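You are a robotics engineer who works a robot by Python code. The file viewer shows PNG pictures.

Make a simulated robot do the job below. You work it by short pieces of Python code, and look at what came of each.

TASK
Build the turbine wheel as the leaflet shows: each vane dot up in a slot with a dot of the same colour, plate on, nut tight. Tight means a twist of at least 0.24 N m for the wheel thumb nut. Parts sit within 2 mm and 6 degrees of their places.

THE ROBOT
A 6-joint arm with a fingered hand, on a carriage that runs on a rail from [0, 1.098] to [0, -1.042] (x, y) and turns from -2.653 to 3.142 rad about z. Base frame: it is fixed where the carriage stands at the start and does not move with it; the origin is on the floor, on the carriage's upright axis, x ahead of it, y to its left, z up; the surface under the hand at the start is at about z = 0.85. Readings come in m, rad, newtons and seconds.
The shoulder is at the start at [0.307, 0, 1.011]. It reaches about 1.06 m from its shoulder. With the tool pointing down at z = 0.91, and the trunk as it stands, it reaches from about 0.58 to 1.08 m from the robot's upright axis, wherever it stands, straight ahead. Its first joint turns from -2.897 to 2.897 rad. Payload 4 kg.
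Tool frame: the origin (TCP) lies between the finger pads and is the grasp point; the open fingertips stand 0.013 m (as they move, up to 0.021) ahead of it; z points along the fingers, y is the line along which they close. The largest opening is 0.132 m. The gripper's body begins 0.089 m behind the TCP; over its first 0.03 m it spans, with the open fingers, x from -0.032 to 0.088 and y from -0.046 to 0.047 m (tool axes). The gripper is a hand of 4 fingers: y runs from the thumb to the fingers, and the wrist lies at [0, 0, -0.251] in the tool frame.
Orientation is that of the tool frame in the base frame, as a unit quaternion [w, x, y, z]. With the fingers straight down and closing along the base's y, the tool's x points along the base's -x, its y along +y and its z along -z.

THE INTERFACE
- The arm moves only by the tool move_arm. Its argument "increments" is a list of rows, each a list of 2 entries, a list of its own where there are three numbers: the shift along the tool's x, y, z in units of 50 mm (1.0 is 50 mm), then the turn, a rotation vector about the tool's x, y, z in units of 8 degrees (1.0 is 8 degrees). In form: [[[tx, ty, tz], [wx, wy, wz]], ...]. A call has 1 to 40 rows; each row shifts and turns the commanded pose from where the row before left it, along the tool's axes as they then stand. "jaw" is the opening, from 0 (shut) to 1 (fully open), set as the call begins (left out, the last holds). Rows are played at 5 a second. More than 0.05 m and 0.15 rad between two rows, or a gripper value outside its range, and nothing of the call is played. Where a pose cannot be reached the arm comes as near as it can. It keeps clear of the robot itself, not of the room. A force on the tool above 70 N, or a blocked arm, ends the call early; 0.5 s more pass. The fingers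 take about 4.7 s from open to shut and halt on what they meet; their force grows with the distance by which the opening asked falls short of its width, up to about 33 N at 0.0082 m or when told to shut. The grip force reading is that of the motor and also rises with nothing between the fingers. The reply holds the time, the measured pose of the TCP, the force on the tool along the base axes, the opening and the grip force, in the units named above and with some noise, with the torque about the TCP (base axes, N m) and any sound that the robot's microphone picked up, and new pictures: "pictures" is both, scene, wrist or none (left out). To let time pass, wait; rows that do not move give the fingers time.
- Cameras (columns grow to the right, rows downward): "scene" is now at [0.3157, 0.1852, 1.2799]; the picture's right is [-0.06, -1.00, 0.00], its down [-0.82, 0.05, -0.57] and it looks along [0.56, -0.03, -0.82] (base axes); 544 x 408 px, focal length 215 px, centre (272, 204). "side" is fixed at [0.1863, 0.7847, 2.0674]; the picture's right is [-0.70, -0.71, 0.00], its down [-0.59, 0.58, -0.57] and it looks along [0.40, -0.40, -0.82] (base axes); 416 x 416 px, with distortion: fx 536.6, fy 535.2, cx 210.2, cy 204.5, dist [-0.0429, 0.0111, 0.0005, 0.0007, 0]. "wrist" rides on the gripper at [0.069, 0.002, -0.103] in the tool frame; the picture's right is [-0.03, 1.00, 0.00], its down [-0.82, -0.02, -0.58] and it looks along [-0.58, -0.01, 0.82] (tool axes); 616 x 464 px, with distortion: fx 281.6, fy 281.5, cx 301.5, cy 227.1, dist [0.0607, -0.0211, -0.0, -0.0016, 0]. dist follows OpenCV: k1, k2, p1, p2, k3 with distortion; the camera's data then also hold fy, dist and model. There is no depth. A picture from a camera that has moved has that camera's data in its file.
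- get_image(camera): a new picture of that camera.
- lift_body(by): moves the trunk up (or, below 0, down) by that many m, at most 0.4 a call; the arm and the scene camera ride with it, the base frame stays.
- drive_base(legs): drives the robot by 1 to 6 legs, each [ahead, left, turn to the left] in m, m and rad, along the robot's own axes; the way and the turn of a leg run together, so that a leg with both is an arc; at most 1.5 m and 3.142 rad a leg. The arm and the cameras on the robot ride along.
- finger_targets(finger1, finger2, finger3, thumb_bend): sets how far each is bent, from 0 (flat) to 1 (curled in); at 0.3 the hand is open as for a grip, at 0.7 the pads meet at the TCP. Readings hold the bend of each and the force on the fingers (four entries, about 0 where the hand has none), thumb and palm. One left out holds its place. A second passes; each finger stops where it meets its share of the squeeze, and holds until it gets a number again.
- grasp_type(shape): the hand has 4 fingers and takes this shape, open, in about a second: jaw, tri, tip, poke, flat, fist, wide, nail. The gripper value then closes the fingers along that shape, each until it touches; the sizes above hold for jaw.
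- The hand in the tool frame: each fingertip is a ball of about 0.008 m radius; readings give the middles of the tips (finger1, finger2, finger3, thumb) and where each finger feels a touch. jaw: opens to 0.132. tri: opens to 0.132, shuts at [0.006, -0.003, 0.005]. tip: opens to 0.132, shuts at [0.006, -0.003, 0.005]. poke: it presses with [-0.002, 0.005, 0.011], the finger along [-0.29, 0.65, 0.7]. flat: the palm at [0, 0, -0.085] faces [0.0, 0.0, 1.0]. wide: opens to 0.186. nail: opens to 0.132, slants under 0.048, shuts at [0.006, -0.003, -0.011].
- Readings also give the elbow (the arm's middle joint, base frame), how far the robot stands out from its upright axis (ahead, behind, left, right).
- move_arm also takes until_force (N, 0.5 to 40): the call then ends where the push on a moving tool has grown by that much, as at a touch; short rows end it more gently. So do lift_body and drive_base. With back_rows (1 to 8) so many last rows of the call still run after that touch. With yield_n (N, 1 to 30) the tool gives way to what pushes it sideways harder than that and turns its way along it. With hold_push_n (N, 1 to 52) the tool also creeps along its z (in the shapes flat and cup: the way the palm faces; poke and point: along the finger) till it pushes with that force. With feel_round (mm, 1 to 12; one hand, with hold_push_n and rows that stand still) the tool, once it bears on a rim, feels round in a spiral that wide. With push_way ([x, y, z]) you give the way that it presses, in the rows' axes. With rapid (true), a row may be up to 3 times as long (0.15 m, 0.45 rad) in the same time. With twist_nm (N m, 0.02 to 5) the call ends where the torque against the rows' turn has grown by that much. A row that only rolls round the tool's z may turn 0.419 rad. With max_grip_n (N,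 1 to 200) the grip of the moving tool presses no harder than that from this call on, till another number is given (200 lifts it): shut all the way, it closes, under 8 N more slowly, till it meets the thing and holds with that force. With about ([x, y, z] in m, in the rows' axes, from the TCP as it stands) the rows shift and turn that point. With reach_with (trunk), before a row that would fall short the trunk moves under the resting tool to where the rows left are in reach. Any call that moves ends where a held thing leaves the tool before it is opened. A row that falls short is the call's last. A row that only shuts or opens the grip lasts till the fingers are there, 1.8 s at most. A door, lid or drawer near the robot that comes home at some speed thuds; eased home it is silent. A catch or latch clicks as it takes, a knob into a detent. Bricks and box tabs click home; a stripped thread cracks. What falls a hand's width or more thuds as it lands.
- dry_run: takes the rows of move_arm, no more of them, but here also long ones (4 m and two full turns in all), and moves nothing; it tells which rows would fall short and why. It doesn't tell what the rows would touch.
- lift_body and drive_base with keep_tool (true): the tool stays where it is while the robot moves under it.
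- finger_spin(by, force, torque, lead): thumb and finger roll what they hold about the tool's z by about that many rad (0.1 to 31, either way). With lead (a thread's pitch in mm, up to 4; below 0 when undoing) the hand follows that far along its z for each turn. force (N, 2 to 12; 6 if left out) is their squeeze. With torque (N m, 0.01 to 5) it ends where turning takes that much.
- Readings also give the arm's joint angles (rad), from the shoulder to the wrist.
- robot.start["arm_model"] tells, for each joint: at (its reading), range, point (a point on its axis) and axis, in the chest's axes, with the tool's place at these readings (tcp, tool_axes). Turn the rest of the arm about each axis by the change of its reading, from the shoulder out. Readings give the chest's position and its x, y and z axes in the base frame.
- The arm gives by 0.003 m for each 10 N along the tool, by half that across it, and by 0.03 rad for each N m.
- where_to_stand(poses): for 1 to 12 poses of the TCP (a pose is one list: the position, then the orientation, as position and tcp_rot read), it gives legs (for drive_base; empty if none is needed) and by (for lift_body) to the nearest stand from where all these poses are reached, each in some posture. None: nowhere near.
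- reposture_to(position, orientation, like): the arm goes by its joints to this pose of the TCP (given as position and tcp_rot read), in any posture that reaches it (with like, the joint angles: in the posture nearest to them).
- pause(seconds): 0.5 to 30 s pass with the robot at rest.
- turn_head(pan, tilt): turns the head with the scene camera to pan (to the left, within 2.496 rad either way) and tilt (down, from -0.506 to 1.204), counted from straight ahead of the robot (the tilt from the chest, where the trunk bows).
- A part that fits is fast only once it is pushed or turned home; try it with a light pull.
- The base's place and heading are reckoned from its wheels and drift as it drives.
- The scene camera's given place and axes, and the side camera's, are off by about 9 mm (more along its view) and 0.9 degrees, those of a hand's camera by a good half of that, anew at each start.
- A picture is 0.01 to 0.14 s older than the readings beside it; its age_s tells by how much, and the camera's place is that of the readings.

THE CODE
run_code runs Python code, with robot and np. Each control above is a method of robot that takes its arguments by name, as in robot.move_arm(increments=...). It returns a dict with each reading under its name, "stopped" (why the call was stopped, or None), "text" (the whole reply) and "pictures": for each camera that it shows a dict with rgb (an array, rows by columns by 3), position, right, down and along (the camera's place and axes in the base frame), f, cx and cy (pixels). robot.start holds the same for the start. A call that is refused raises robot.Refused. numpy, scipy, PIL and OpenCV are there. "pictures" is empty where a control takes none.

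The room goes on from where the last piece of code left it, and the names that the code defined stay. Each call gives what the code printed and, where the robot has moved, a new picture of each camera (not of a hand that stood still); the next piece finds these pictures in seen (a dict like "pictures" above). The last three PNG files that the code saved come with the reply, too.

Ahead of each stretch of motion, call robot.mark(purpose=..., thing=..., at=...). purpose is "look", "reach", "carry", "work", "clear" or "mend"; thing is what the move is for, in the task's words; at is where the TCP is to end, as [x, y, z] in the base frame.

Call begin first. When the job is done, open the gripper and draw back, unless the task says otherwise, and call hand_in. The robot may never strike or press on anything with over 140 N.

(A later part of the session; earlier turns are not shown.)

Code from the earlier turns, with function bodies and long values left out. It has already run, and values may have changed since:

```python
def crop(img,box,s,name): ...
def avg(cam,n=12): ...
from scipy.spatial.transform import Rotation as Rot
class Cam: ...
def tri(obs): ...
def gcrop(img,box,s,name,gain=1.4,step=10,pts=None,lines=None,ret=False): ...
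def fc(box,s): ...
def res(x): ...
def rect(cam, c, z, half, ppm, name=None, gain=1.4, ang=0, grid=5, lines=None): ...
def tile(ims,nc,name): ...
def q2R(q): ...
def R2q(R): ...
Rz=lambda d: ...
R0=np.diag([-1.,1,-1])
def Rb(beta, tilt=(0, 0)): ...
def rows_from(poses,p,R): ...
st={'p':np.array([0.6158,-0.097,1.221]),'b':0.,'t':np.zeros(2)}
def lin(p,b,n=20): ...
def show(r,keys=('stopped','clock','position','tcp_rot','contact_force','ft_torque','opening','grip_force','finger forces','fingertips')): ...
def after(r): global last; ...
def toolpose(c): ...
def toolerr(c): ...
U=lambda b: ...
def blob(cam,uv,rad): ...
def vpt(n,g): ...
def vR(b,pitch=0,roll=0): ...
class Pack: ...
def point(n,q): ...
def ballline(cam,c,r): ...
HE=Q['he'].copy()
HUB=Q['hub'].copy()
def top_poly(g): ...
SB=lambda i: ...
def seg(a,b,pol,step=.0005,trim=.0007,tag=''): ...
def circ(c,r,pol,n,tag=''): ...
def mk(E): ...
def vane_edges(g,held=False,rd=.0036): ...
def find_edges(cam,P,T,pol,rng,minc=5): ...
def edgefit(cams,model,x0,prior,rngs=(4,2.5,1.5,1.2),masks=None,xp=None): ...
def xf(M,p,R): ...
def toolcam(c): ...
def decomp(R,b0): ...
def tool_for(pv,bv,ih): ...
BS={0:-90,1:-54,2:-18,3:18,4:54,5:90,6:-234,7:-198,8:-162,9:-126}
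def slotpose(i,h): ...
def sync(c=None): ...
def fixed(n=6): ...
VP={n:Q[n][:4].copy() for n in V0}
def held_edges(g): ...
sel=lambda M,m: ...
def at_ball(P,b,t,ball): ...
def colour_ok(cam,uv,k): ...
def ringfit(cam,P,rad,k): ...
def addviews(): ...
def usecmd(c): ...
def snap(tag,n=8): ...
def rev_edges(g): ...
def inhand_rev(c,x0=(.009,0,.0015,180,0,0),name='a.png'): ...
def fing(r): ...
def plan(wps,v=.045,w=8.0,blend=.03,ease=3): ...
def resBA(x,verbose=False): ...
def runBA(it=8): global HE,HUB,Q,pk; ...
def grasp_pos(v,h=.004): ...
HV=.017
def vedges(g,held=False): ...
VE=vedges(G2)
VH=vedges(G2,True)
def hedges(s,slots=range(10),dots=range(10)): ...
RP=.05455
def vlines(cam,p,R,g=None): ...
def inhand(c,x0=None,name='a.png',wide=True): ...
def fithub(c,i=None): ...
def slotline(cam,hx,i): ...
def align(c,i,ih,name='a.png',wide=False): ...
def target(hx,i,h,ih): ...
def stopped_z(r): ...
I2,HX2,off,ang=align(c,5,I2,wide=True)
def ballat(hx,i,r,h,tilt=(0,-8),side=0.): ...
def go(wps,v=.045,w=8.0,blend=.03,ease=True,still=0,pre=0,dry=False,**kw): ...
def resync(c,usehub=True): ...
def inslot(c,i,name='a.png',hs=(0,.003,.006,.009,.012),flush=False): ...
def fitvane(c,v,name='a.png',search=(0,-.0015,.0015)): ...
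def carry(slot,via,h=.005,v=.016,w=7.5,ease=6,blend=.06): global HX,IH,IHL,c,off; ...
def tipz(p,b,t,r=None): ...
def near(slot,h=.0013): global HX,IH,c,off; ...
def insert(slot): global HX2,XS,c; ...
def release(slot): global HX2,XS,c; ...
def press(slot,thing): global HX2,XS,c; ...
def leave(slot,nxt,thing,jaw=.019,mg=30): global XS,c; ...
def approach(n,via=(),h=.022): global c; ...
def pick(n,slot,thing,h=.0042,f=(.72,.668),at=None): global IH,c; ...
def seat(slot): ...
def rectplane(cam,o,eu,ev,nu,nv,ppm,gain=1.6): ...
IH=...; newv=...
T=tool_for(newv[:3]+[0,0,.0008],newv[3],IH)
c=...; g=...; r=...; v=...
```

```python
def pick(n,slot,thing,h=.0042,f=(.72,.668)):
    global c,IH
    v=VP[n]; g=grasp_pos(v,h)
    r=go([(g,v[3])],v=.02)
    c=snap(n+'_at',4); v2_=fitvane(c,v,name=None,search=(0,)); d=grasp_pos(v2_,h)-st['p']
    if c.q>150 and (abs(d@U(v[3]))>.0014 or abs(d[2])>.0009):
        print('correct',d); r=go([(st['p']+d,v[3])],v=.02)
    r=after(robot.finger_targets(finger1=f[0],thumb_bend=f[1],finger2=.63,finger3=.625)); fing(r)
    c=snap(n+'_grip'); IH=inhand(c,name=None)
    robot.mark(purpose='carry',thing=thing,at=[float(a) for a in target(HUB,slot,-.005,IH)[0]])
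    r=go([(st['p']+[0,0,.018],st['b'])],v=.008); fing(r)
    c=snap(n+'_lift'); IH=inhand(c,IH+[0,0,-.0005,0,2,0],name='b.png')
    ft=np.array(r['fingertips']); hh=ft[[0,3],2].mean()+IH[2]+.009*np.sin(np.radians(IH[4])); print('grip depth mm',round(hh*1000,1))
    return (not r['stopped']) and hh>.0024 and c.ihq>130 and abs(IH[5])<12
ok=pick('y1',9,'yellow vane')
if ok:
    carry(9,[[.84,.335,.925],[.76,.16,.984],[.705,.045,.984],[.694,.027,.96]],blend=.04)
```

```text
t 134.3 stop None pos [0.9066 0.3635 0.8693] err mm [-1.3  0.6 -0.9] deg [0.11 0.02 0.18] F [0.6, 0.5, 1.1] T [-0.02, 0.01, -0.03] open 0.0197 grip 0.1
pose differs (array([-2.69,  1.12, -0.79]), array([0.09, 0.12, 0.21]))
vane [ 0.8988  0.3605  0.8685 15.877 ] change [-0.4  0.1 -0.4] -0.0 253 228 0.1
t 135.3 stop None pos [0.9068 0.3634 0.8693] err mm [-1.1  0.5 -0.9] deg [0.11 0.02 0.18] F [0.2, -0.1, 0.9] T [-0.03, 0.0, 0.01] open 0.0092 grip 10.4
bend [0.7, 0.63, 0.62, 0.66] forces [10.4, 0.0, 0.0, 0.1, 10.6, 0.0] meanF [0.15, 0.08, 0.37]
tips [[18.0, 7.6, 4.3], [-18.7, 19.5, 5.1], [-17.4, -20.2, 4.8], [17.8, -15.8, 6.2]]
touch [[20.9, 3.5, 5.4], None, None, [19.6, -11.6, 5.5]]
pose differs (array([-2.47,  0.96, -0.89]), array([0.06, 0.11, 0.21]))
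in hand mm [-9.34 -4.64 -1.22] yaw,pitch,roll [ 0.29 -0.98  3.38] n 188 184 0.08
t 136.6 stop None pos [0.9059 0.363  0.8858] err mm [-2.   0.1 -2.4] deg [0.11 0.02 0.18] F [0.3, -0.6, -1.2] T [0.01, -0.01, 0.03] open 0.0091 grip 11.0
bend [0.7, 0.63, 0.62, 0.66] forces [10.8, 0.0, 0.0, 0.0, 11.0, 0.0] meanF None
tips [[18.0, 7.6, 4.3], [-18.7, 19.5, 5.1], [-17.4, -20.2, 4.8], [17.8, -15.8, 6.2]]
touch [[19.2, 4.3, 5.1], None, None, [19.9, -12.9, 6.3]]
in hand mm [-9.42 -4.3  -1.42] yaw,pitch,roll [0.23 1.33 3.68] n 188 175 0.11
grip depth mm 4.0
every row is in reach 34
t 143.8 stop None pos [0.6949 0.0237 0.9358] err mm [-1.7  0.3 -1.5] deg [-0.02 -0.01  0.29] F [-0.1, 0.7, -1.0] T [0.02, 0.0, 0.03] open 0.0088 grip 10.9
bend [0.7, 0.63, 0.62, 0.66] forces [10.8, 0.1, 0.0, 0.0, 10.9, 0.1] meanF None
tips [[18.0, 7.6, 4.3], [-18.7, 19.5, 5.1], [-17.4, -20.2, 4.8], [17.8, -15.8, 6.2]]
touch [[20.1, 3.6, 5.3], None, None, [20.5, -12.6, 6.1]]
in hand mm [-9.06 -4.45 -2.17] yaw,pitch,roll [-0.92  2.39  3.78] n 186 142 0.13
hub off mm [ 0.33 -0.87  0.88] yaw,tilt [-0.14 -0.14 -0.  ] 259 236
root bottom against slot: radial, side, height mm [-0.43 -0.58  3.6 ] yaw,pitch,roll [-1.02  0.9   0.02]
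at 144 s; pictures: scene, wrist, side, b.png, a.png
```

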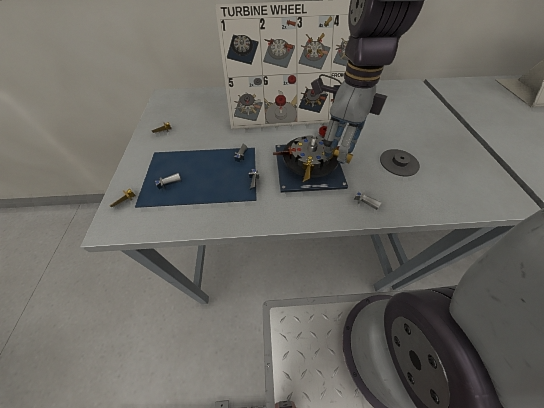

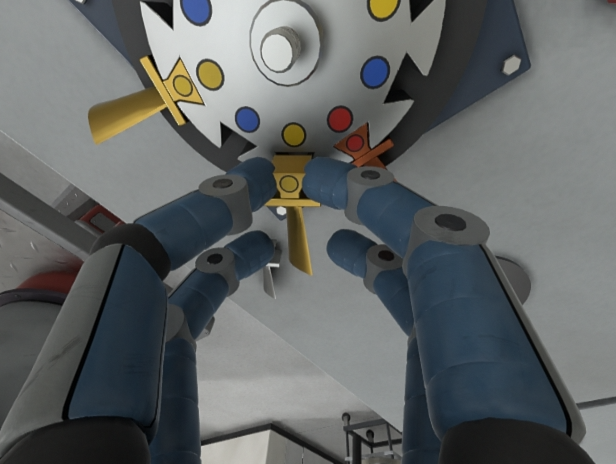

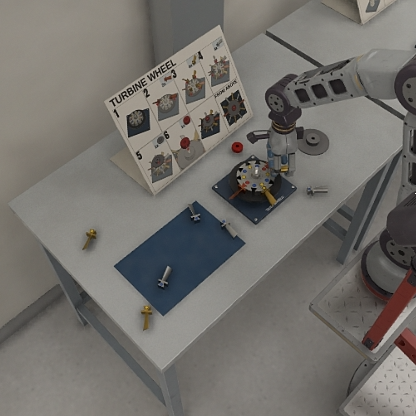

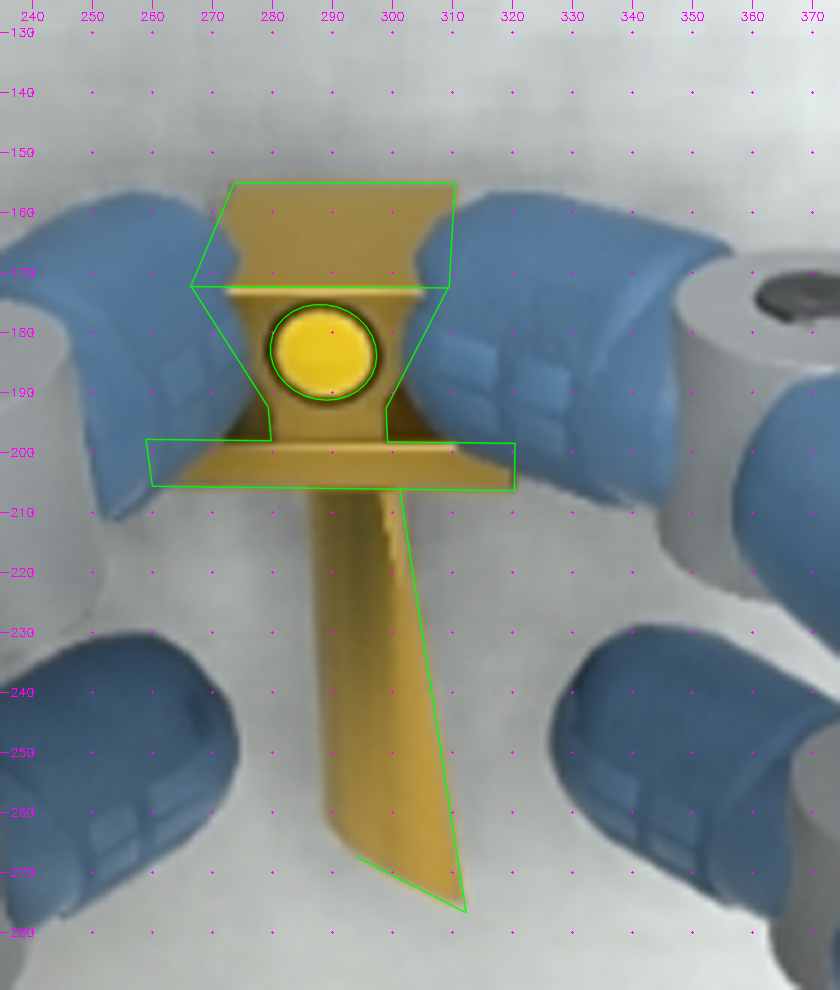

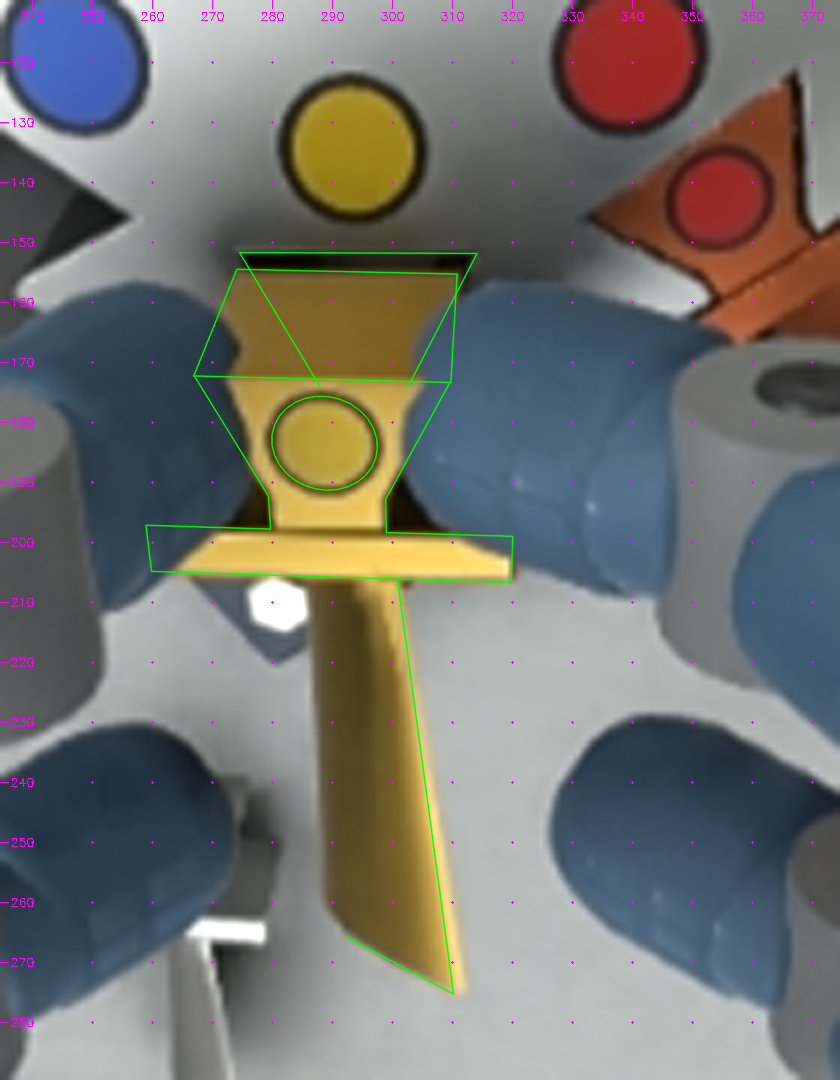

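```python
VHN=sel(VH,VH['tag']!='btop')
def inhand2(c):
    k=toolcam(c)
    x,inf=edgefit([k],lambda x:xf(VHN,x[:3],vR(*x[3:])),IHL,[.00015,.00015,.00008,.1,.3,.2],rngs=(2.5,1.5,1.0))
    c.ihq=inf['inl']+25; print('in hand mm',(x[:3]*1000).round(2),'ypr',x[3:].round(2),'n',inf['n'],inf['inl'],{t:v[0] for t,v in inf['by'].items() if t in('bot','dot','btip','back')}); return x
def align(c,i,ih,name='a.png',wide=False):
    ih=inhand2(c); hx=fithub(c,i)
    Rh=Rb(c.st['b'],c.st['t'])@R0; pv=c.st['p']+Rh@ih[:3]; Rv=Rh@vR(*ih[3:])
    Rs=vR(*hx[3:])@Rz(BS[i]); rb_=np.array([-.009,0,-HV])
    off=Rs.T@(pv+Rv@rb_-hx[:3])-[RP-.009,0,0]; ang=Rot.from_matrix(Rs.T@Rv).as_euler('ZYX',degrees=True)
    print('root bottom against slot: radial, side, height mm',(off*1000).round(2),'yaw,pitch,roll',ang.round(2))
    cam=c.adj(HE)
    if name: gcrop(c.rgb,(235,110,375,290),4.5,name,gain=1.5,lines=vlines(cam,pv,Rv)+[slotline(cam,hx,i)],step=0)
    return ih,hx,off,ang
IH,HX,off,ang=align(c,9,IH)
seat(9)
```

```text
in hand mm [-9.41 -4.25 -1.42] ypr [0.13 1.92 4.07] n 158 130 {'dot': -0.05, 'bot': 0.01, 'btip': -0.04, 'back': -0.0}
hub off mm [ 0.33 -0.87  0.88] yaw,tilt [-0.14 -0.14 -0.  ] 259 236
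root bottom against slot: radial, side, height mm [-0.68 -0.43  4.27] yaw,pitch,roll [0.06 0.5  0.29]
t 144.6 stop None pos [0.6963 0.0231 0.9336] err mm [-0.4  0.6 -0.9] deg [ 0.14 -0.06 -0.16] F [0.5, 0.7, -1.3] T [-0.03, -0.03, 0.0] open 0.0088 grip 10.7
in hand mm [-9.41 -4.26 -1.43] ypr [0.12 1.94 3.98] n 158 129 {'dot': -0.0, 'bot': 0.01, 'btip': -0.09, 'back': -0.0}
hub off mm [-0.68  0.    0.47] yaw,tilt [ 0.24 -0.21 -0.11] 256 224
root bottom against slot: radial, side, height mm [0.27 1.   1.73] yaw,pitch,roll [-0.39 -0.01 -0.32]
t 145.0 stop None pos [0.6958 0.023  0.9314] err mm [-0.2 -0.2 -2.4] deg [ 0.24 -0.    0.12] F [0.8, -0.4, -0.7] T [0.01, 0.01, -0.02] open 0.0088 grip 11.1
in hand mm [-9.39 -4.26 -1.44] ypr [0.15 1.9  3.99] n 158 130 {'dot': -0.01, 'bot': 0.0, 'btip': 0.01, 'back': 0.01}
hub off mm [-0.3  -0.55 -0.02] yaw,tilt [ 0.13 -0.25 -0.05] 258 228
root bottom against slot: radial, side, height mm [-0.04 -0.54  1.57] yaw,pitch,roll [ 0.15 -0.15 -0.23]
planned depth 4.4868794565527645
t 146.3 stop None pos [0.6955 0.0225 0.927 ] err mm [-0.8 -0.2 -0.8] deg [ 0.24 -0.    0.12] F [-0.2, -0.6, 0.9] T [0.06, -0.03, -0.04] open 0.0088 grip 12.3
bend [0.7, 0.63, 0.62, 0.66] forces [13.2, 0.0, 0.1, 0.1, 11.5, 0.0] meanF None
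tips [[18.0, 7.6, 4.3], [-18.7, 19.5, 5.1], [-17.4, -20.2, 4.8], [17.8, -15.8, 6.2]]
touch [[19.8, 4.0, 5.5], None, None, [19.9, -11.7, 5.8]]
hub off mm [-0.13 -0.3  -0.31] yaw,tilt [ 0.16 -0.31 -0.1 ] 254 204
slot 9 radial, side, proud mm [ 1.34 -0.   11.38] yaw,pitch,roll [ 0.5 -0.6  0.9] 169 132
at 146 s; pictures: scene, wrist, side, b.png, a.png
```

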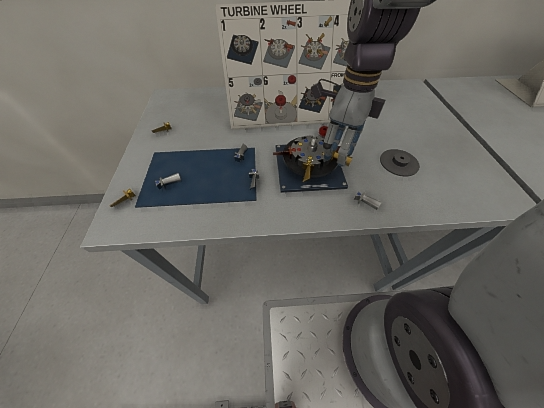

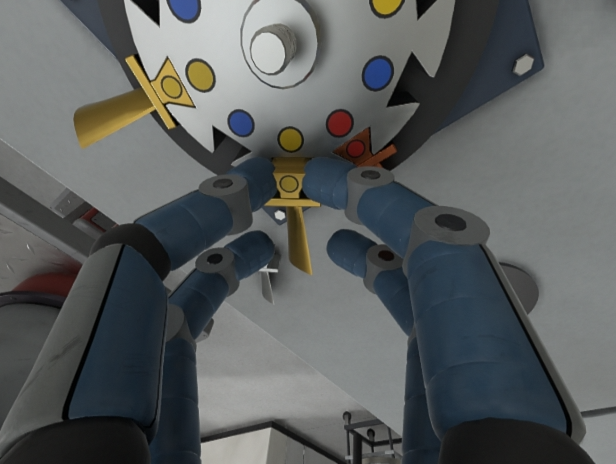

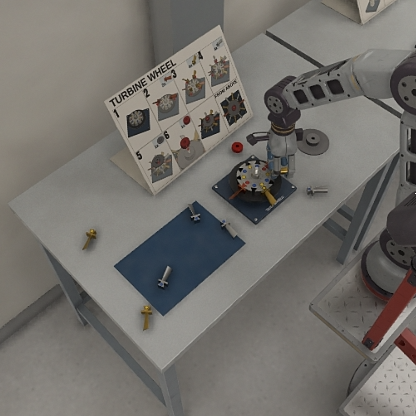

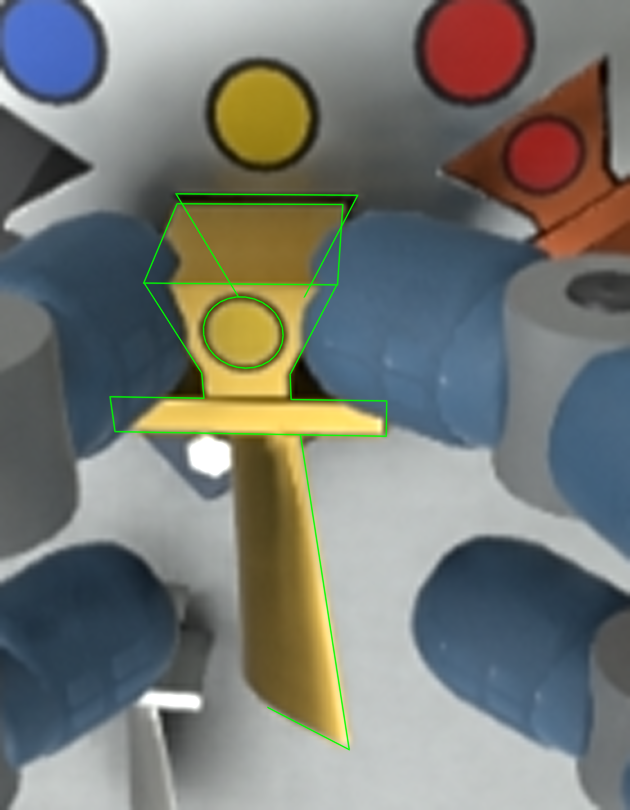

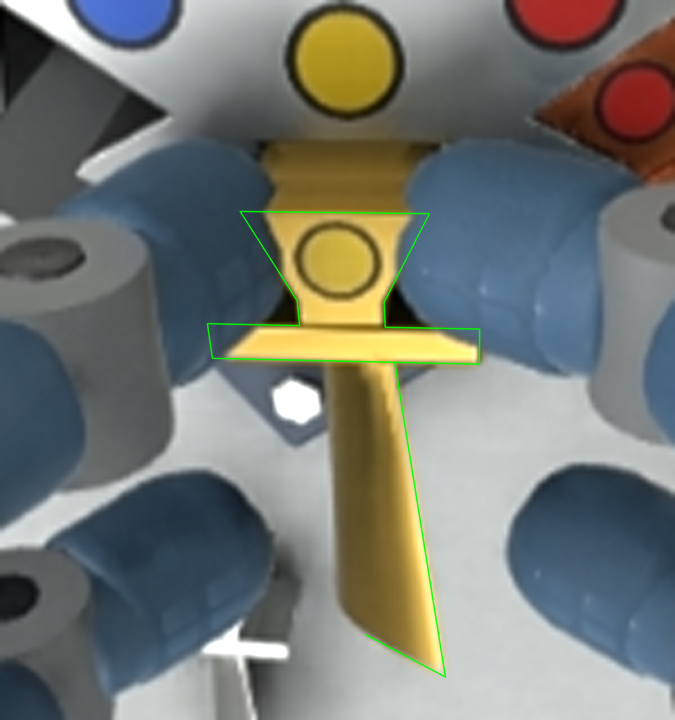

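```python
def press(slot,thing):
    hx=HX.copy(); hx[:3]=(HX[:3]+HXI[:3])/2
    robot.mark(purpose='work',thing=thing,at=[float(a) for a in ballat(hx,slot,.0425,0)[0]])
    top=max(XS[2],0)+.0045*np.sin(np.radians(XS[4]))+.0005; rr=.0425+XS[2]*np.sin(np.radians(XS[4]))
    r=go([(st['p']+[0,0,.007]-.0005*U(BS[slot]),st['b']),ballat(hx,slot,rr,top+.004)],v=.012,blend=.005)
    r=go([ballat(hx,slot,rr,top),ballat(hx,slot,.0425,min(.005,top/2)),ballat(hx,slot,.0425,-.0002)],v=.0045,ease=2,pre=3,jaw=0,max_grip_n=12,until_force=12)
    return r
def finish(slot,thing,nxt,nthing,**kw):
    global HXI
    HXI=HX2.copy(); release(slot)
    if XS[2]<.0135 and XS[4]<19:
        if XS[2]>0: press(slot,thing)
        leave(slot,nxt,nthing,**kw); return XS[2]<.0005
VP['y3'][3]=135.5
if finish(9,'yellow vane',grasp_pos(VP['y3']),'yellow vane'):
    approach('y3',[[.685,.05,.99],[.665,.35,.975]])
```

```text
t 147.5 stop None pos [0.6963 0.0229 0.928 ] err mm [-0.   0.2  0.2] deg [ 0.34 -0.21 -0.04] F [2.5, -1.4, 4.0] T [0.06, -0.15, -0.07] open 0.0168 grip 2.5
bend [0.69, 0.63, 0.62, 0.62] forces [5.0, 0.0, 0.0, 0.1, 0.1, 0.0] meanF [0.62, -0.45, 1.63]
tips [[18.4, 9.8, 4.0], [-18.7, 19.5, 5.1], [-17.4, -20.2, 4.8], [18.2, -22.5, 5.4]]
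touch [[22.9, 7.0, 12.8], None, None, None]
hub off mm [-1.27  0.08 -1.46] yaw,tilt [ 0.19 -0.15 -0.03] 256 218
slot 9 radial, side, proud mm [ 1.93 -0.27  7.95] yaw,pitch,roll [0.2 9.6 1.5] 200 169
t 148.7 stop None pos [0.6944 0.0276 0.9422] err mm [-0.3 -0.3 -0.2] deg [0.04 0.15 0.28] F [0.5, 0.1, -0.6] T [0.02, 0.01, 0.01] open 0.0207 grip 0.1
t 151.4 stop None pos [0.6947 0.0288 0.9302] err mm [-0.7 -0.2  1.2] deg [0.19 0.08 0.12] F [-0.7, -0.9, 4.7] T [0.1, -0.04, -0.03] open 0.0 grip 12.3
t 152.7 stop None pos [0.6943 0.0336 0.9518] err mm [-0.8  0.7 -1.2] deg [-0.1   0.42  0.02] F [-0.4, 0.2, -0.2] T [0.02, 0.0, 0.0] open 0.0186 grip 0.1
hub off mm [-1.25  0.07 -0.63] yaw,tilt [0.1  0.04 0.04] 282 258
resync [ 0.2  0.4 -0.5] 0.08 [ 0.21 -0.33]
hub off mm [-0.37  0.02 -0.2 ] yaw,tilt [0.1  0.05 0.04] 282 261
slot 9 radial, side, proud mm [ 0.15 -0.16 -1.5 ] yaw,pitch,roll [ 0.  -0.3 -0.2] 131 113
every row is in reach 35
t 160.3 stop None pos [0.6521 0.5397 0.8928] err mm [ 0.6 -1.3  0.7] deg [ 0.17 -0.19  0.09] F [0.2, 0.2, 1.2] T [-0.02, 0.05, -0.02] open 0.0186 grip 0.1
vane [  0.658    0.5369   0.8661 134.1407] change [ 0.1  2.2 -2.5] -1.4 240 196 0.13
at 160 s; pictures: scene, wrist, side, c.png, a.png
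```

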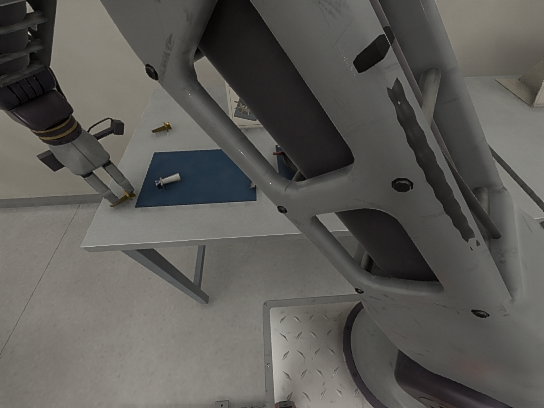

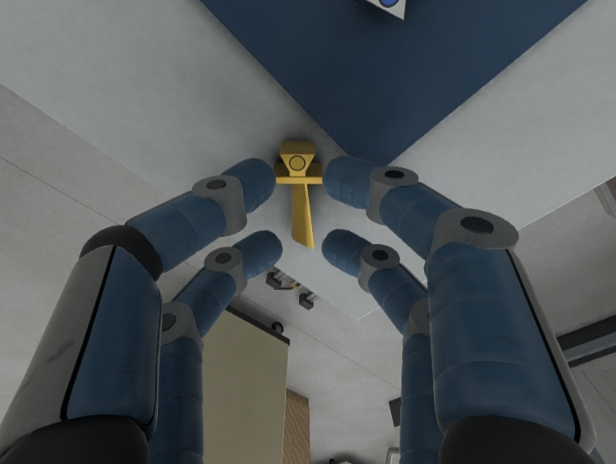

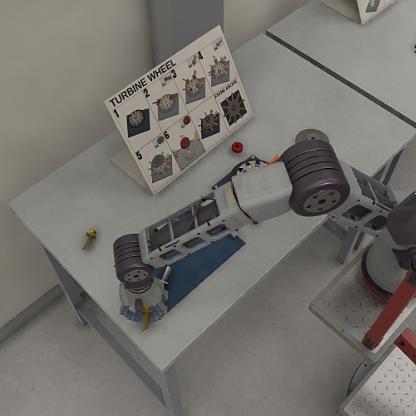

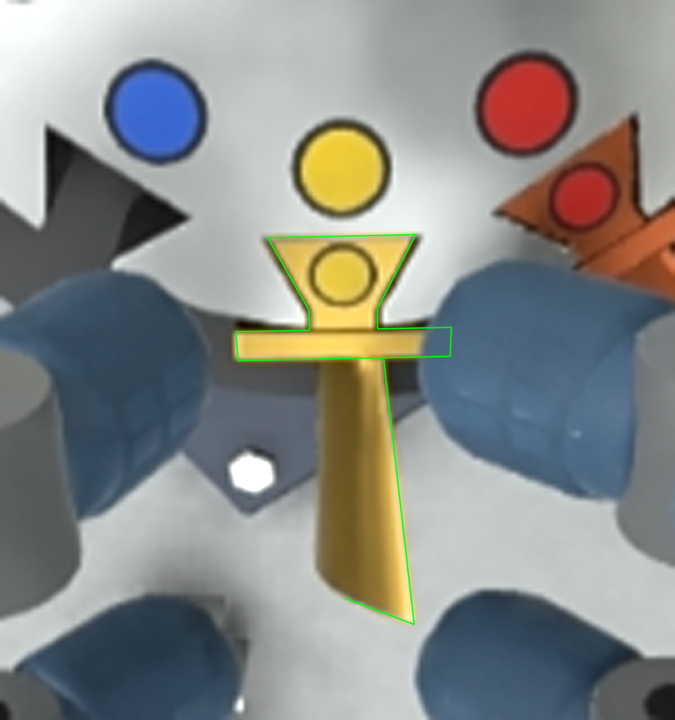

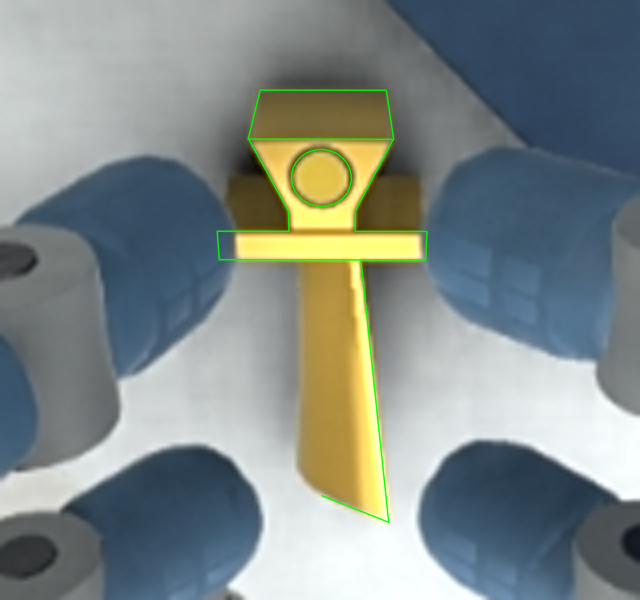

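```python
import inspect
c=snap('y3_pre2',4)
cam=c.adj(HE); best=None
v=VP['y3'].copy(); v[2]=.8685
for dx in (0,-.0015,.0015,-.003,.003):
  for dy in (0,-.0015,.0015,-.003,.003):
    x,inf=edgefit([cam],lambda x:xf(VE,x[:3],vR(x[3])),v+[dx,dy,0,0],[.004,.004,.0002,8],rngs=(5,3.5,2.5,1.5,1.2))
    if best is None or inf['inl']>best[1]['inl']: best=(x,inf)
print(best)
x=best[0]; u=cam.proj(x[:3])[0]
gcrop(c.rgb,(u[0]-80,u[1]-60,u[0]+80,u[1]+90),4,'b.png',gain=1.2,lines=vlines(cam,x[:3],vR(x[3])),step=0)
x2=fitvane(c,VP['y3'])
from PIL import Image
Image.fromarray(np.asarray(c.rgb).astype(np.uint8)).save('c.png')
```

```text
.8674,  0.4976],
       [-0.8674,  0.4976],
       [-0.9972,  0.0753],
       [-0.9972,  0.0753],
       [-0.9972,  0.0754],
       [-0.9972,  0.0754],
       [-0.9972,  0.0754],
       [-0.0011,  1.    ],
       [-0.0012,  1.    ],
       [-0.0013,  1.    ],
       [-0.0014,  1.    ],
       [-0.0015,  1.    ],
       [-0.0016,  1.    ],
       [-0.9994,  0.0333],
       [-0.9994,  0.0334],
       [-0.9994,  0.0334],
       [-0.9994,  0.0334],
       [ 0.0014, -1.    ],
       [ 0.0013, -1.    ],
       [ 0.0012, -1.    ],
       [ 0.0011, -1.    ],
       [ 0.001 , -1.    ],
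       [ 0.0009, -1.    ],
       [ 0.0008, -1.    ],
       [ 0.0007, -1.    ],
       [ 0.0006, -1.    ],
       [ 0.0005, -1.    ],
       [ 0.0004, -1.    ],
       [ 0.0003, -1.    ],
       [-0.0004,  1.    ],
       [-0.0005,  1.    ],
       [-0.0005,  1.    ],
       [-0.0006,  1.    ],
       [-0.0007,  1.    ],
       [-0.0007,  1.    ],
       [-0.0008,  1.    ],
       [-0.0009,  1.    ],
       [-0.0009,  1.    ],
       [-0.001 ,  1.    ],
       [-0.0011,  1.    ],
       [-0.0012,  1.    ],
       [-0.971 , -0.2392],
       [-0.971 , -0.2391],
       [-0.971 , -0.239 ],
       [-0.971 , -0.239 ],
       [-0.971 , -0.2389],
       [-0.9711, -0.2388],
       [-0.9711, -0.2388],
       [-0.9711, -0.2387],
       [-0.0005, -1.    ],
       [-0.1636, -0.9865],
       [-0.324 , -0.9461],
       [-0.4777, -0.8785],
       [-0.6204, -0.7843],
       [-0.7472, -0.6645],
       [-0.8531, -0.5218],
       [-0.933 , -0.36  ],
       [-0.9828, -0.1845],
       [-1.    , -0.002 ],
       [-0.9836,  0.1802],
       [-0.9349,  0.355 ],
       [-0.8564,  0.5162],
       [-0.7523,  0.6588],
       [-0.6269,  0.7791],
       [-0.4847,  0.8747],
       [-0.3301,  0.9439],
       [-0.1671,  0.9859],
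       [ 0.0005,  1.    ],
       [ 0.1689,  0.9856],
       [ 0.3341,  0.9425],
       [ 0.4916,  0.8708],
       [ 0.6366,  0.7712],
       [ 0.7638,  0.6454],
       [ 0.8679,  0.4968],
       [ 0.944 ,  0.33  ],
       [ 0.9885,  0.1514],
       [ 0.9995, -0.0321],
       [ 0.9771, -0.2128],
       [ 0.9233, -0.3841],
       [ 0.8415, -0.5403],
       [ 0.7359, -0.6771],
       [ 0.611 , -0.7916],
       [ 0.4711, -0.8821],
       [ 0.3202, -0.9473],
       [ 0.1619, -0.9868],
       [ 0.9942, -0.1072],
       [ 0.9942, -0.1072],
       [ 0.9942, -0.1072],
       [ 0.9942, -0.1072],
       [ 0.9942, -0.1072],
       [ 0.9942, -0.1072],
       [ 0.9942, -0.1072],
       [ 0.9942, -0.1072],
       [ 0.9942, -0.1072],
       [ 0.9942, -0.1072],
       [ 0.9942, -0.1072],
       [ 0.9942, -0.1073],
       [ 0.9942, -0.1073],
       [ 0.9942, -0.1073],
       [ 0.9942, -0.1073],
       [ 0.9942, -0.1073],
       [ 0.9942, -0.1073],
       [ 0.9942, -0.1073],
       [ 0.9942, -0.1073],
       [ 0.9942, -0.1073],
       [ 0.9942, -0.1073],
       [ 0.9942, -0.1073],
       [ 0.9942, -0.1073],
       [ 0.9942, -0.1074],
       [ 0.9942, -0.1074],
       [ 0.9942, -0.1074],
       [ 0.9942, -0.1074],
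       [ 0.9942, -0.1074],
       [ 0.9942, -0.1074],
       [ 0.9942, -0.1074],
       [-0.3701,  0.929 ],
       [-0.3701,  0.929 ],
       [-0.3701,  0.929 ],
       [-0.3701,  0.929 ],
       [-0.3701,  0.929 ],
       [-0.37  ,  0.929 ],
       [-0.37  ,  0.929 ],
       [-0.37  ,  0.929 ],
       [-0.37  ,  0.929 ],
       [-0.37  ,  0.9291],
       [-0.3699,  0.9291],
       [-0.3699,  0.9291],
       [-0.3699,  0.9291],
       [-0.3699,  0.9291],
       [-0.3698,  0.9291],
       [-0.3698,  0.9291],
       [-0.3698,  0.9291],
       [-0.3698,  0.9291],
       [-0.3698,  0.9291],
       [-0.3697,  0.9291]]), array([ True,  True,  True,  True,  True,  True,  True,  True,  True,  True,  True,  True,  True,  True,  True,  True,  True,  True,  True,  True,  True,
        True,  True,  True,  True,  True,  True,  True,  True,  True,  True,  True,  True,  True,  True,  True,  True,  True,  True,  True,  True,  True,
        True,  True,  True,  True,  True,  True,  True,  True,  True,  True,  True,  True,  True,  True,  True,  True,  True,  True,  True,  True, False,
       False, False, False, False,  True,  True,  True,  True,  True, False,  True,  True,  True,  True,  True,  True,  True,  True,  True,  True,  True,
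        True,  True,  True,  True,  True,  True,  True,  True,  True,  True,  True,  True,  True,  True,  True,  True,  True,  True,  True,  True,  True,
        True,  True,  True,  True,  True,  True,  True,  True,  True,  True,  True,  True,  True,  True,  True,  True,  True,  True, False, False, False,
       False, False,  True,  True,  True,  True, False,  True,  True,  True,  True,  True, False, False,  True,  True,  True,  True,  True,  True,  True,
        True,  True,  True,  True,  True,  True,  True,  True,  True,  True,  True,  True, False, False, False,  True,  True,  True,  True,  True,  True,
        True,  True,  True,  True,  True,  True,  True,  True,  True,  True,  True,  True,  True,  True,  True,  True,  True,  True,  True,  True,  True,
        True,  True,  True,  True,  True,  True,  True,  True,  True,  True,  True,  True,  True,  True,  True,  True,  True,  True,  True,  True,  True,
        True,  True,  True,  True,  True,  True,  True,  True,  True,  True,  True,  True,  True,  True,  True,  True,  True,  True,  True,  True,  True,
        True,  True,  True,  True,  True,  True,  True,  True,  True,  True,  True,  True,  True,  True,  True,  True,  True,  True,  True,  True,  True,
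        True,  True,  True,  True]), array([1.    , 1.    , 1.    , 1.    , 1.    , 1.    , 1.    , 1.    , 1.    , 1.    , 1.    , 1.    , 1.    , 1.    , 1.    , 1.    , 1.    , 1.    , 1.    ,
       1.    , 1.    , 1.    , 1.    , 1.    , 0.603 , 0.5248, 0.4375, 0.415 , 0.444 , 0.4614, 0.4505, 0.4509, 0.4921, 0.5082, 0.5564, 0.566 , 0.5881, 0.5993,
       0.6072, 0.595 , 0.5726, 0.5879, 0.571 , 0.5137, 0.4401, 0.4305, 0.5185, 0.6783, 1.    , 1.    , 1.    , 1.    , 1.    , 1.    , 1.    , 1.    , 1.    ,
       1.    , 1.    , 1.    , 1.    , 1.    , 0.    , 0.    , 0.    , 0.    , 0.    , 0.705 , 0.6507, 0.6029, 0.489 , 0.3831, 0.    , 1.    , 1.    , 1.    ,
       1.    , 1.    , 1.    , 1.    , 1.    , 1.    , 1.    , 1.    , 1.    , 1.    , 1.    , 1.    , 1.    , 1.    , 1.    , 1.    , 1.    , 1.    , 1.    ,
       1.    , 1.    , 1.    , 1.    , 1.    , 1.    , 0.7803, 0.6705, 0.5865, 0.5151, 0.5166, 0.5675, 0.7061, 0.884 , 1.    , 1.    , 1.    , 1.    , 1.    ,
       1.    , 1.    , 1.    , 1.    , 1.    , 1.    , 1.    , 1.    , 1.    , 0.    , 0.1372, 0.1227, 0.1382, 0.1426, 1.    , 1.    , 0.8544, 0.5826, 0.3119,
       0.5752, 1.    , 1.    , 1.    , 1.    , 0.1633, 0.1047, 0.6043, 1.    , 1.    , 1.    , 1.    , 1.    , 1.    , 1.    , 1.    , 1.    , 1.    , 1.    ,
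       1.    , 1.    , 1.    , 1.    , 1.    , 1.    , 1.    , 0.    , 0.    , 0.    , 0.778 , 0.597 , 0.5691, 0.751 , 0.894 , 0.9566, 1.    , 1.    , 1.    ,
       1.    , 1.    , 1.    , 1.    , 1.    , 1.    , 1.    , 1.    , 1.    , 1.    , 1.    , 1.    , 1.    , 1.    , 1.    , 1.    , 1.    , 1.    , 1.    ,
       1.    , 1.    , 1.    , 1.    , 1.    , 1.    , 1.    , 1.    , 1.    , 1.    , 1.    , 1.    , 1.    , 1.    , 1.    , 1.    , 1.    , 1.    , 1.    ,
       1.    , 1.    , 1.    , 1.    , 1.    , 1.    , 1.    , 1.    , 1.    , 1.    , 1.    , 1.    , 1.    , 1.    , 1.    , 1.    , 1.    , 1.    , 1.    ,
       1.    , 1.    , 1.    , 1.    , 1.    , 1.    , 1.    , 1.    , 1.    , 1.    , 1.    , 1.    , 1.    , 1.    , 1.    , 1.    , 1.    , 1.    , 1.    ,
       1.    , 1.    , 1.    , 1.    , 1.    , 1.    , 1.    , 1.    , 1.    ], dtype=float32))], 'by': {'pin': (-0.62, 22), 'vert': (0.15, 16), 'pbot': (0.1, 10), 'flank': (0.1, 28), 'pout': (-0.09, 21), 'dot': (-0.08, 36), 'bot': (-0.2, 24), 'btop': (0.11, 30), 'btip': (0.24, 20), 'neck': (0.05, 8), 'back': (-0.65, 24)}})
vane [  0.658    0.5369   0.866  134.1251] change [-0.1  0.1 -0.2] -0.0 240 197 0.13
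at 160 s; pictures: b.png, a.png, c.png
```

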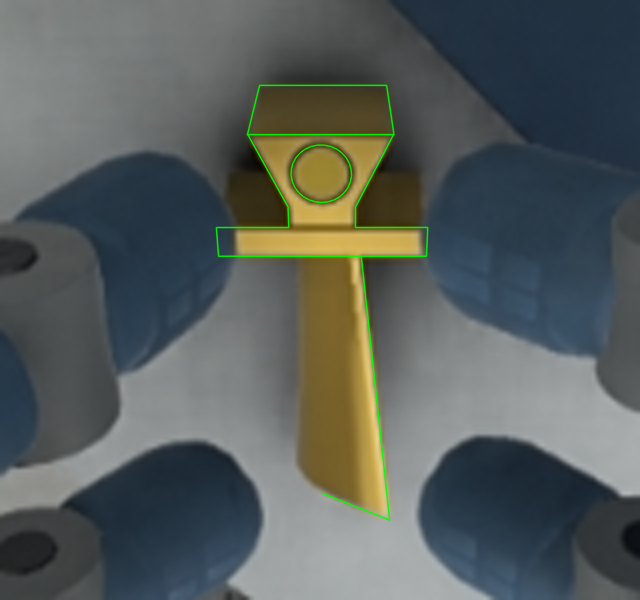

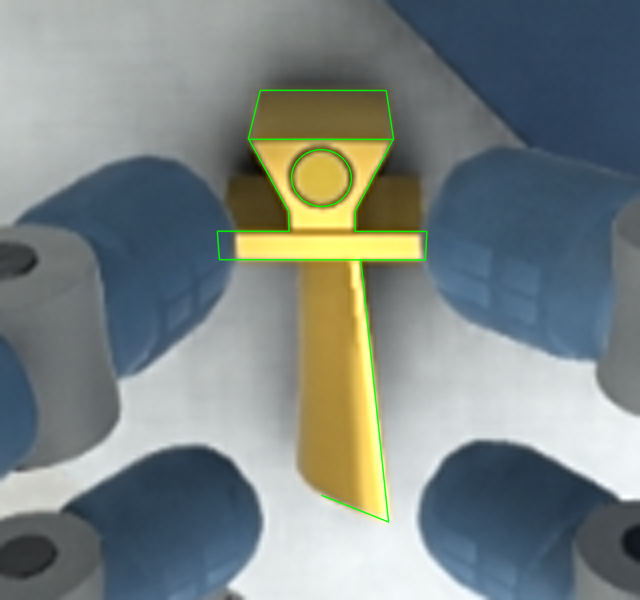

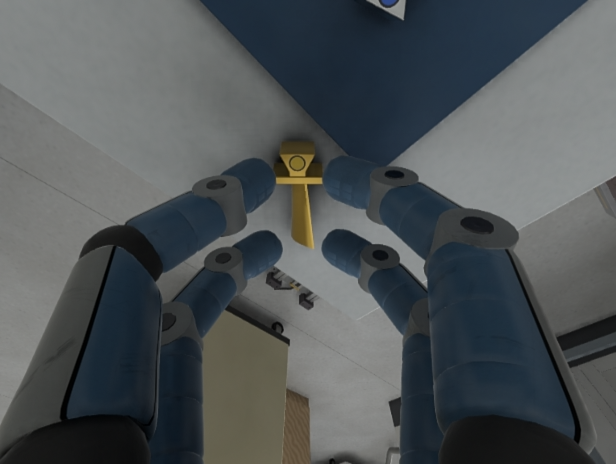

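```python
print(x,best[1]['inl'],best[1]['med'])
VP['y3']=x.copy()*.7+x2*.3
ok=pick('y3',4,'yellow vane'); print(ok,IH)
```

```text
[  0.6583   0.5366   0.8671 134.2429] 187 0.19994397112627862
t 161.3 stop None pos [0.6505 0.5428 0.8686] err mm [-1.4 -0.3  0.6] deg [ 0.12 -0.3   0.25] F [0.7, 0.3, -0.5] T [0.0, 0.0, -0.03] open 0.0186 grip 0.1
vane [  0.6583   0.5366   0.8663 133.91  ] change [ 0.2 -0.1 -0.4] -0.3 251 190 0.19
t 162.4 stop None pos [0.6517 0.5444 0.8709] err mm [-0.2  1.3  2.9] deg [ 0.08 -0.41  0.15] F [-0.1, 1.2, 0.1] T [0.01, -0.03, 0.04] open 0.0094 grip 10.7
bend [0.7, 0.63, 0.62, 0.66] forces [10.8, 0.1, 0.1, 0.2, 10.8, 0.1] meanF [-0.01, -0.04, 0.19]
tips [[17.9, 6.5, 4.5], [-17.5, 18.7, 4.6], [-17.7, -21.3, 4.4], [18.7, -16.8, 6.4]]
touch [[19.5, 2.7, 4.6], None, None, [19.7, -12.1, 6.2]]
pose differs (array([-0.47, -1.36,  3.12]), array([ 0.12, -0.3 ,  0.15]))
in hand mm [-9.35 -4.8  -1.83] yaw,pitch,roll [ 0.52 -0.33  2.68] n 186 152 0.14
t 163.7 stop None pos [0.6513 0.5427 0.8879] err mm [-0.6 -0.4  1.9] deg [ 0.17 -0.19  0.25] F [1.0, 0.5, -0.1] T [-0.04, 0.0, 0.02] open 0.0091 grip 11.4
bend [0.7, 0.63, 0.62, 0.66] forces [11.2, 0.1, 0.0, 0.0, 11.3, 0.0] meanF None
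tips [[19.0, 7.2, 5.2], [-17.5, 18.7, 4.6], [-17.7, -21.3, 4.4], [18.3, -16.4, 5.8]]
touch [[19.9, 4.3, 4.6], None, None, [20.1, -12.2, 6.2]]
in hand mm [-9.19 -4.12 -2.43] yaw,pitch,roll [0.52 1.72 2.79] n 186 129 0.11
grip depth mm 3.3
False [-0.0092 -0.0041 -0.0024  0.5179  1.7233  2.7911]
at 164 s; pictures: scene, wrist, side, b.png
```

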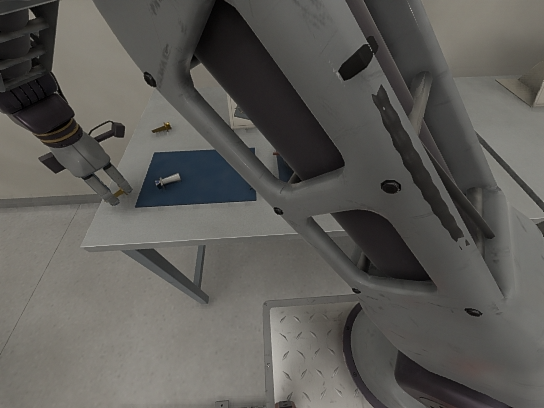

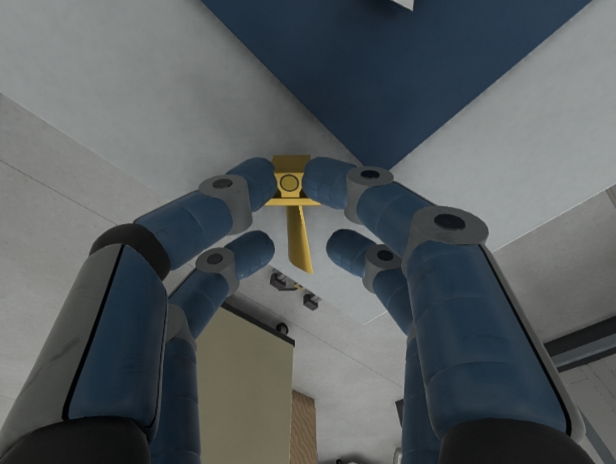

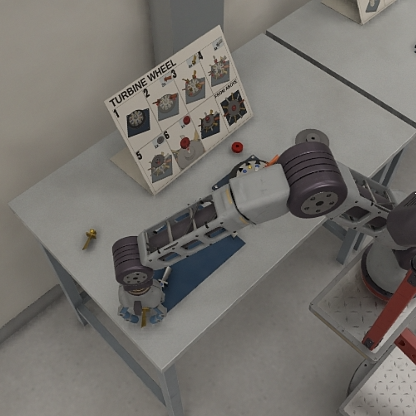

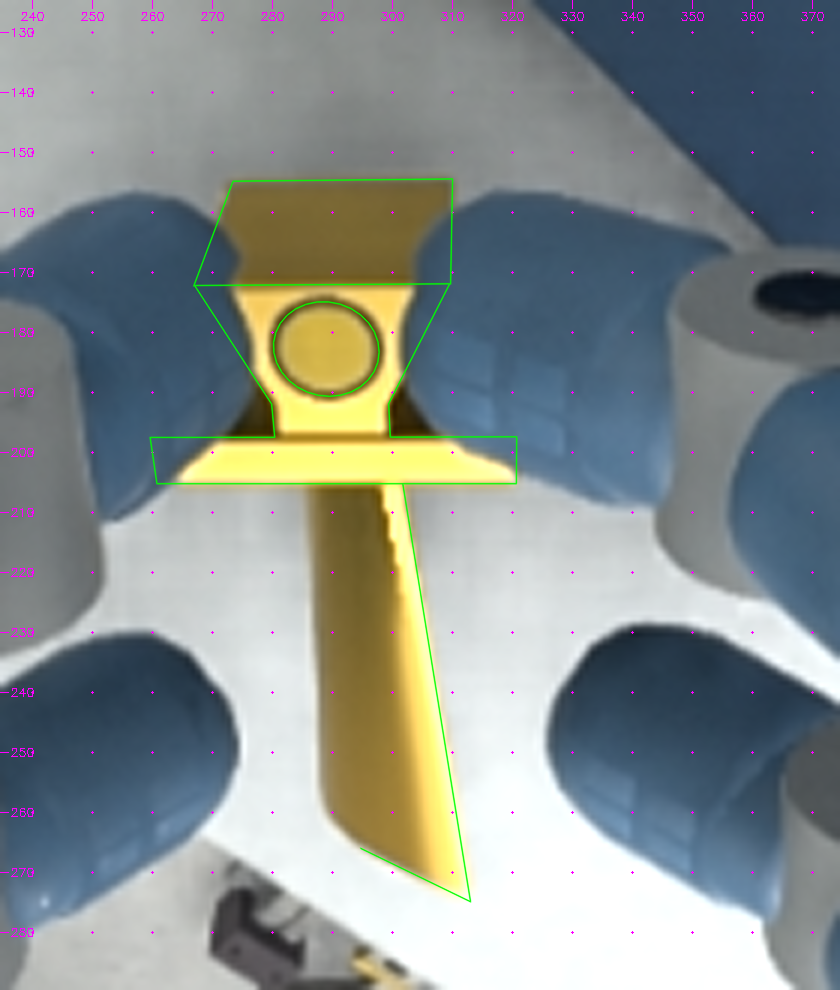

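```python
T=target(HUB,4,.005,IH); print(T)
carry(4,[[0.657,0.525,0.935],[T[0][0]-.002,T[0][1]+.008,0.962]],blend=.05)
```

```text
(array([0.7646, 0.1317, 0.9384]), np.float64(53.5741144244245), array([ 2.7758, -1.7471]))
every row is in reach 35
t 170.9 stop None pos [0.7645 0.13   0.9399] err mm [-0.1 -1.7  1.5] deg [ 0.14 -0.11  0.33] F [-0.3, -0.3, -0.6] T [-0.02, -0.01, 0.02] open 0.0091 grip 10.7
bend [0.7, 0.63, 0.62, 0.66] forces [11.2, 0.0, 0.0, 0.0, 11.2, 0.0] meanF None
tips [[19.0, 7.2, 5.2], [-17.5, 18.7, 4.6], [-17.7, -21.3, 4.4], [18.3, -16.4, 5.8]]
touch [[20.3, 3.6, 4.5], None, None, [20.5, -13.1, 6.0]]
in hand mm [-9.3  -4.09 -2.34] ypr [0.5  2.01 2.85] n 156 141 {'dot': 0.03, 'bot': 0.01, 'btip': 0.0, 'back': 0.3}
hub off mm [-0.21  0.33 -0.85] yaw,tilt [-0.11  0.15  0.11] 286 252
root bottom against slot: radial, side, height mm [-0.35 -0.15  5.98] yaw,pitch,roll [ 0.13  0.28 -0.13]
at 171 s; pictures: scene, wrist, side, a.png
```

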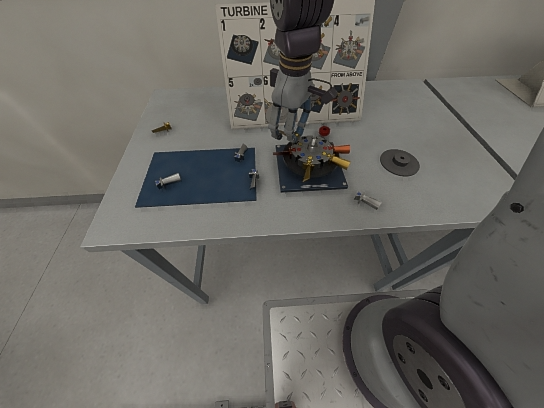

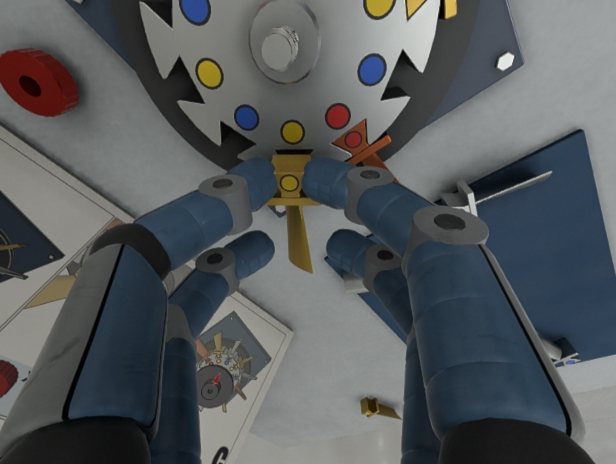

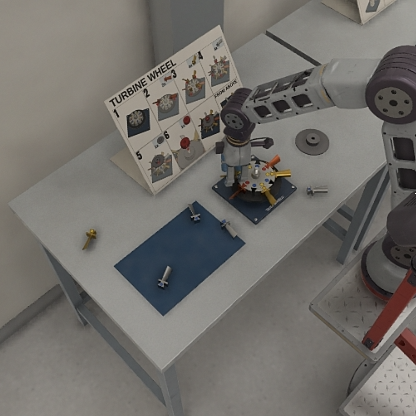

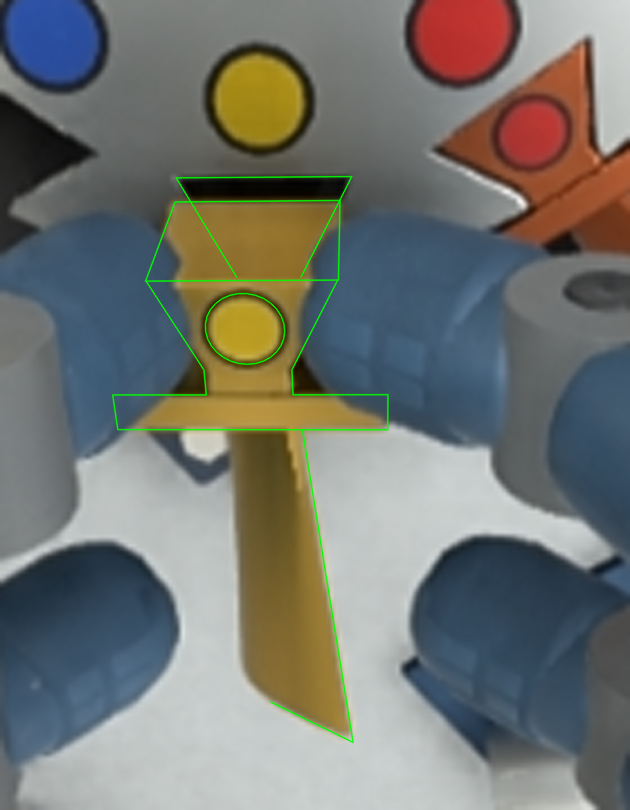

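```python
print(seat(4))
```

```text
t 171.7 stop None pos [0.7643 0.1317 0.9355] err mm [-0.4 -0.4  1.7] deg [ 0.21 -0.16  0.11] F [0.0, -1.3, -0.1] T [-0.01, 0.0, 0.01] open 0.0091 grip 11.3
in hand mm [-9.27 -4.09 -2.39] ypr [0.53 1.97 2.85] n 156 150 {'dot': 0.05, 'bot': 0.01, 'btip': 0.02, 'back': 0.22}
hub off mm [-0.25  0.29 -0.47] yaw,tilt [0.05 0.24 0.13] 284 238
root bottom against slot: radial, side, height mm [ 0.25 -0.14  0.9 ] yaw,pitch,roll [-0.13 -0.07 -0.27]
planned depth 5.069226060017927
t 173.1 stop None pos [0.765  0.131  0.9294] err mm [ 0.4 -1.1  1.6] deg [ 0.21 -0.16  0.11] F [-0.5, -0.3, 0.5] T [0.0, -0.01, 0.01] open 0.0091 grip 11.5
bend [0.7, 0.63, 0.62, 0.66] forces [11.3, 0.0, 0.0, 0.0, 11.2, 0.0] meanF None
tips [[19.0, 7.2, 5.2], [-17.5, 18.7, 4.6], [-17.7, -21.3, 4.4], [18.3, -16.4, 5.8]]
touch [[19.9, 3.8, 4.8], None, None, [19.3, -12.4, 6.0]]
hub off mm [-0.33  0.29 -1.36] yaw,tilt [0.06 0.3  0.2 ] 286 216
slot 4 radial, side, proud mm [ 0.02 -0.13 13.03] yaw,pitch,roll [-0.4  0.2 -0.6] 158 145
True
at 173 s; pictures: scene, wrist, side, b.png, a.png
```

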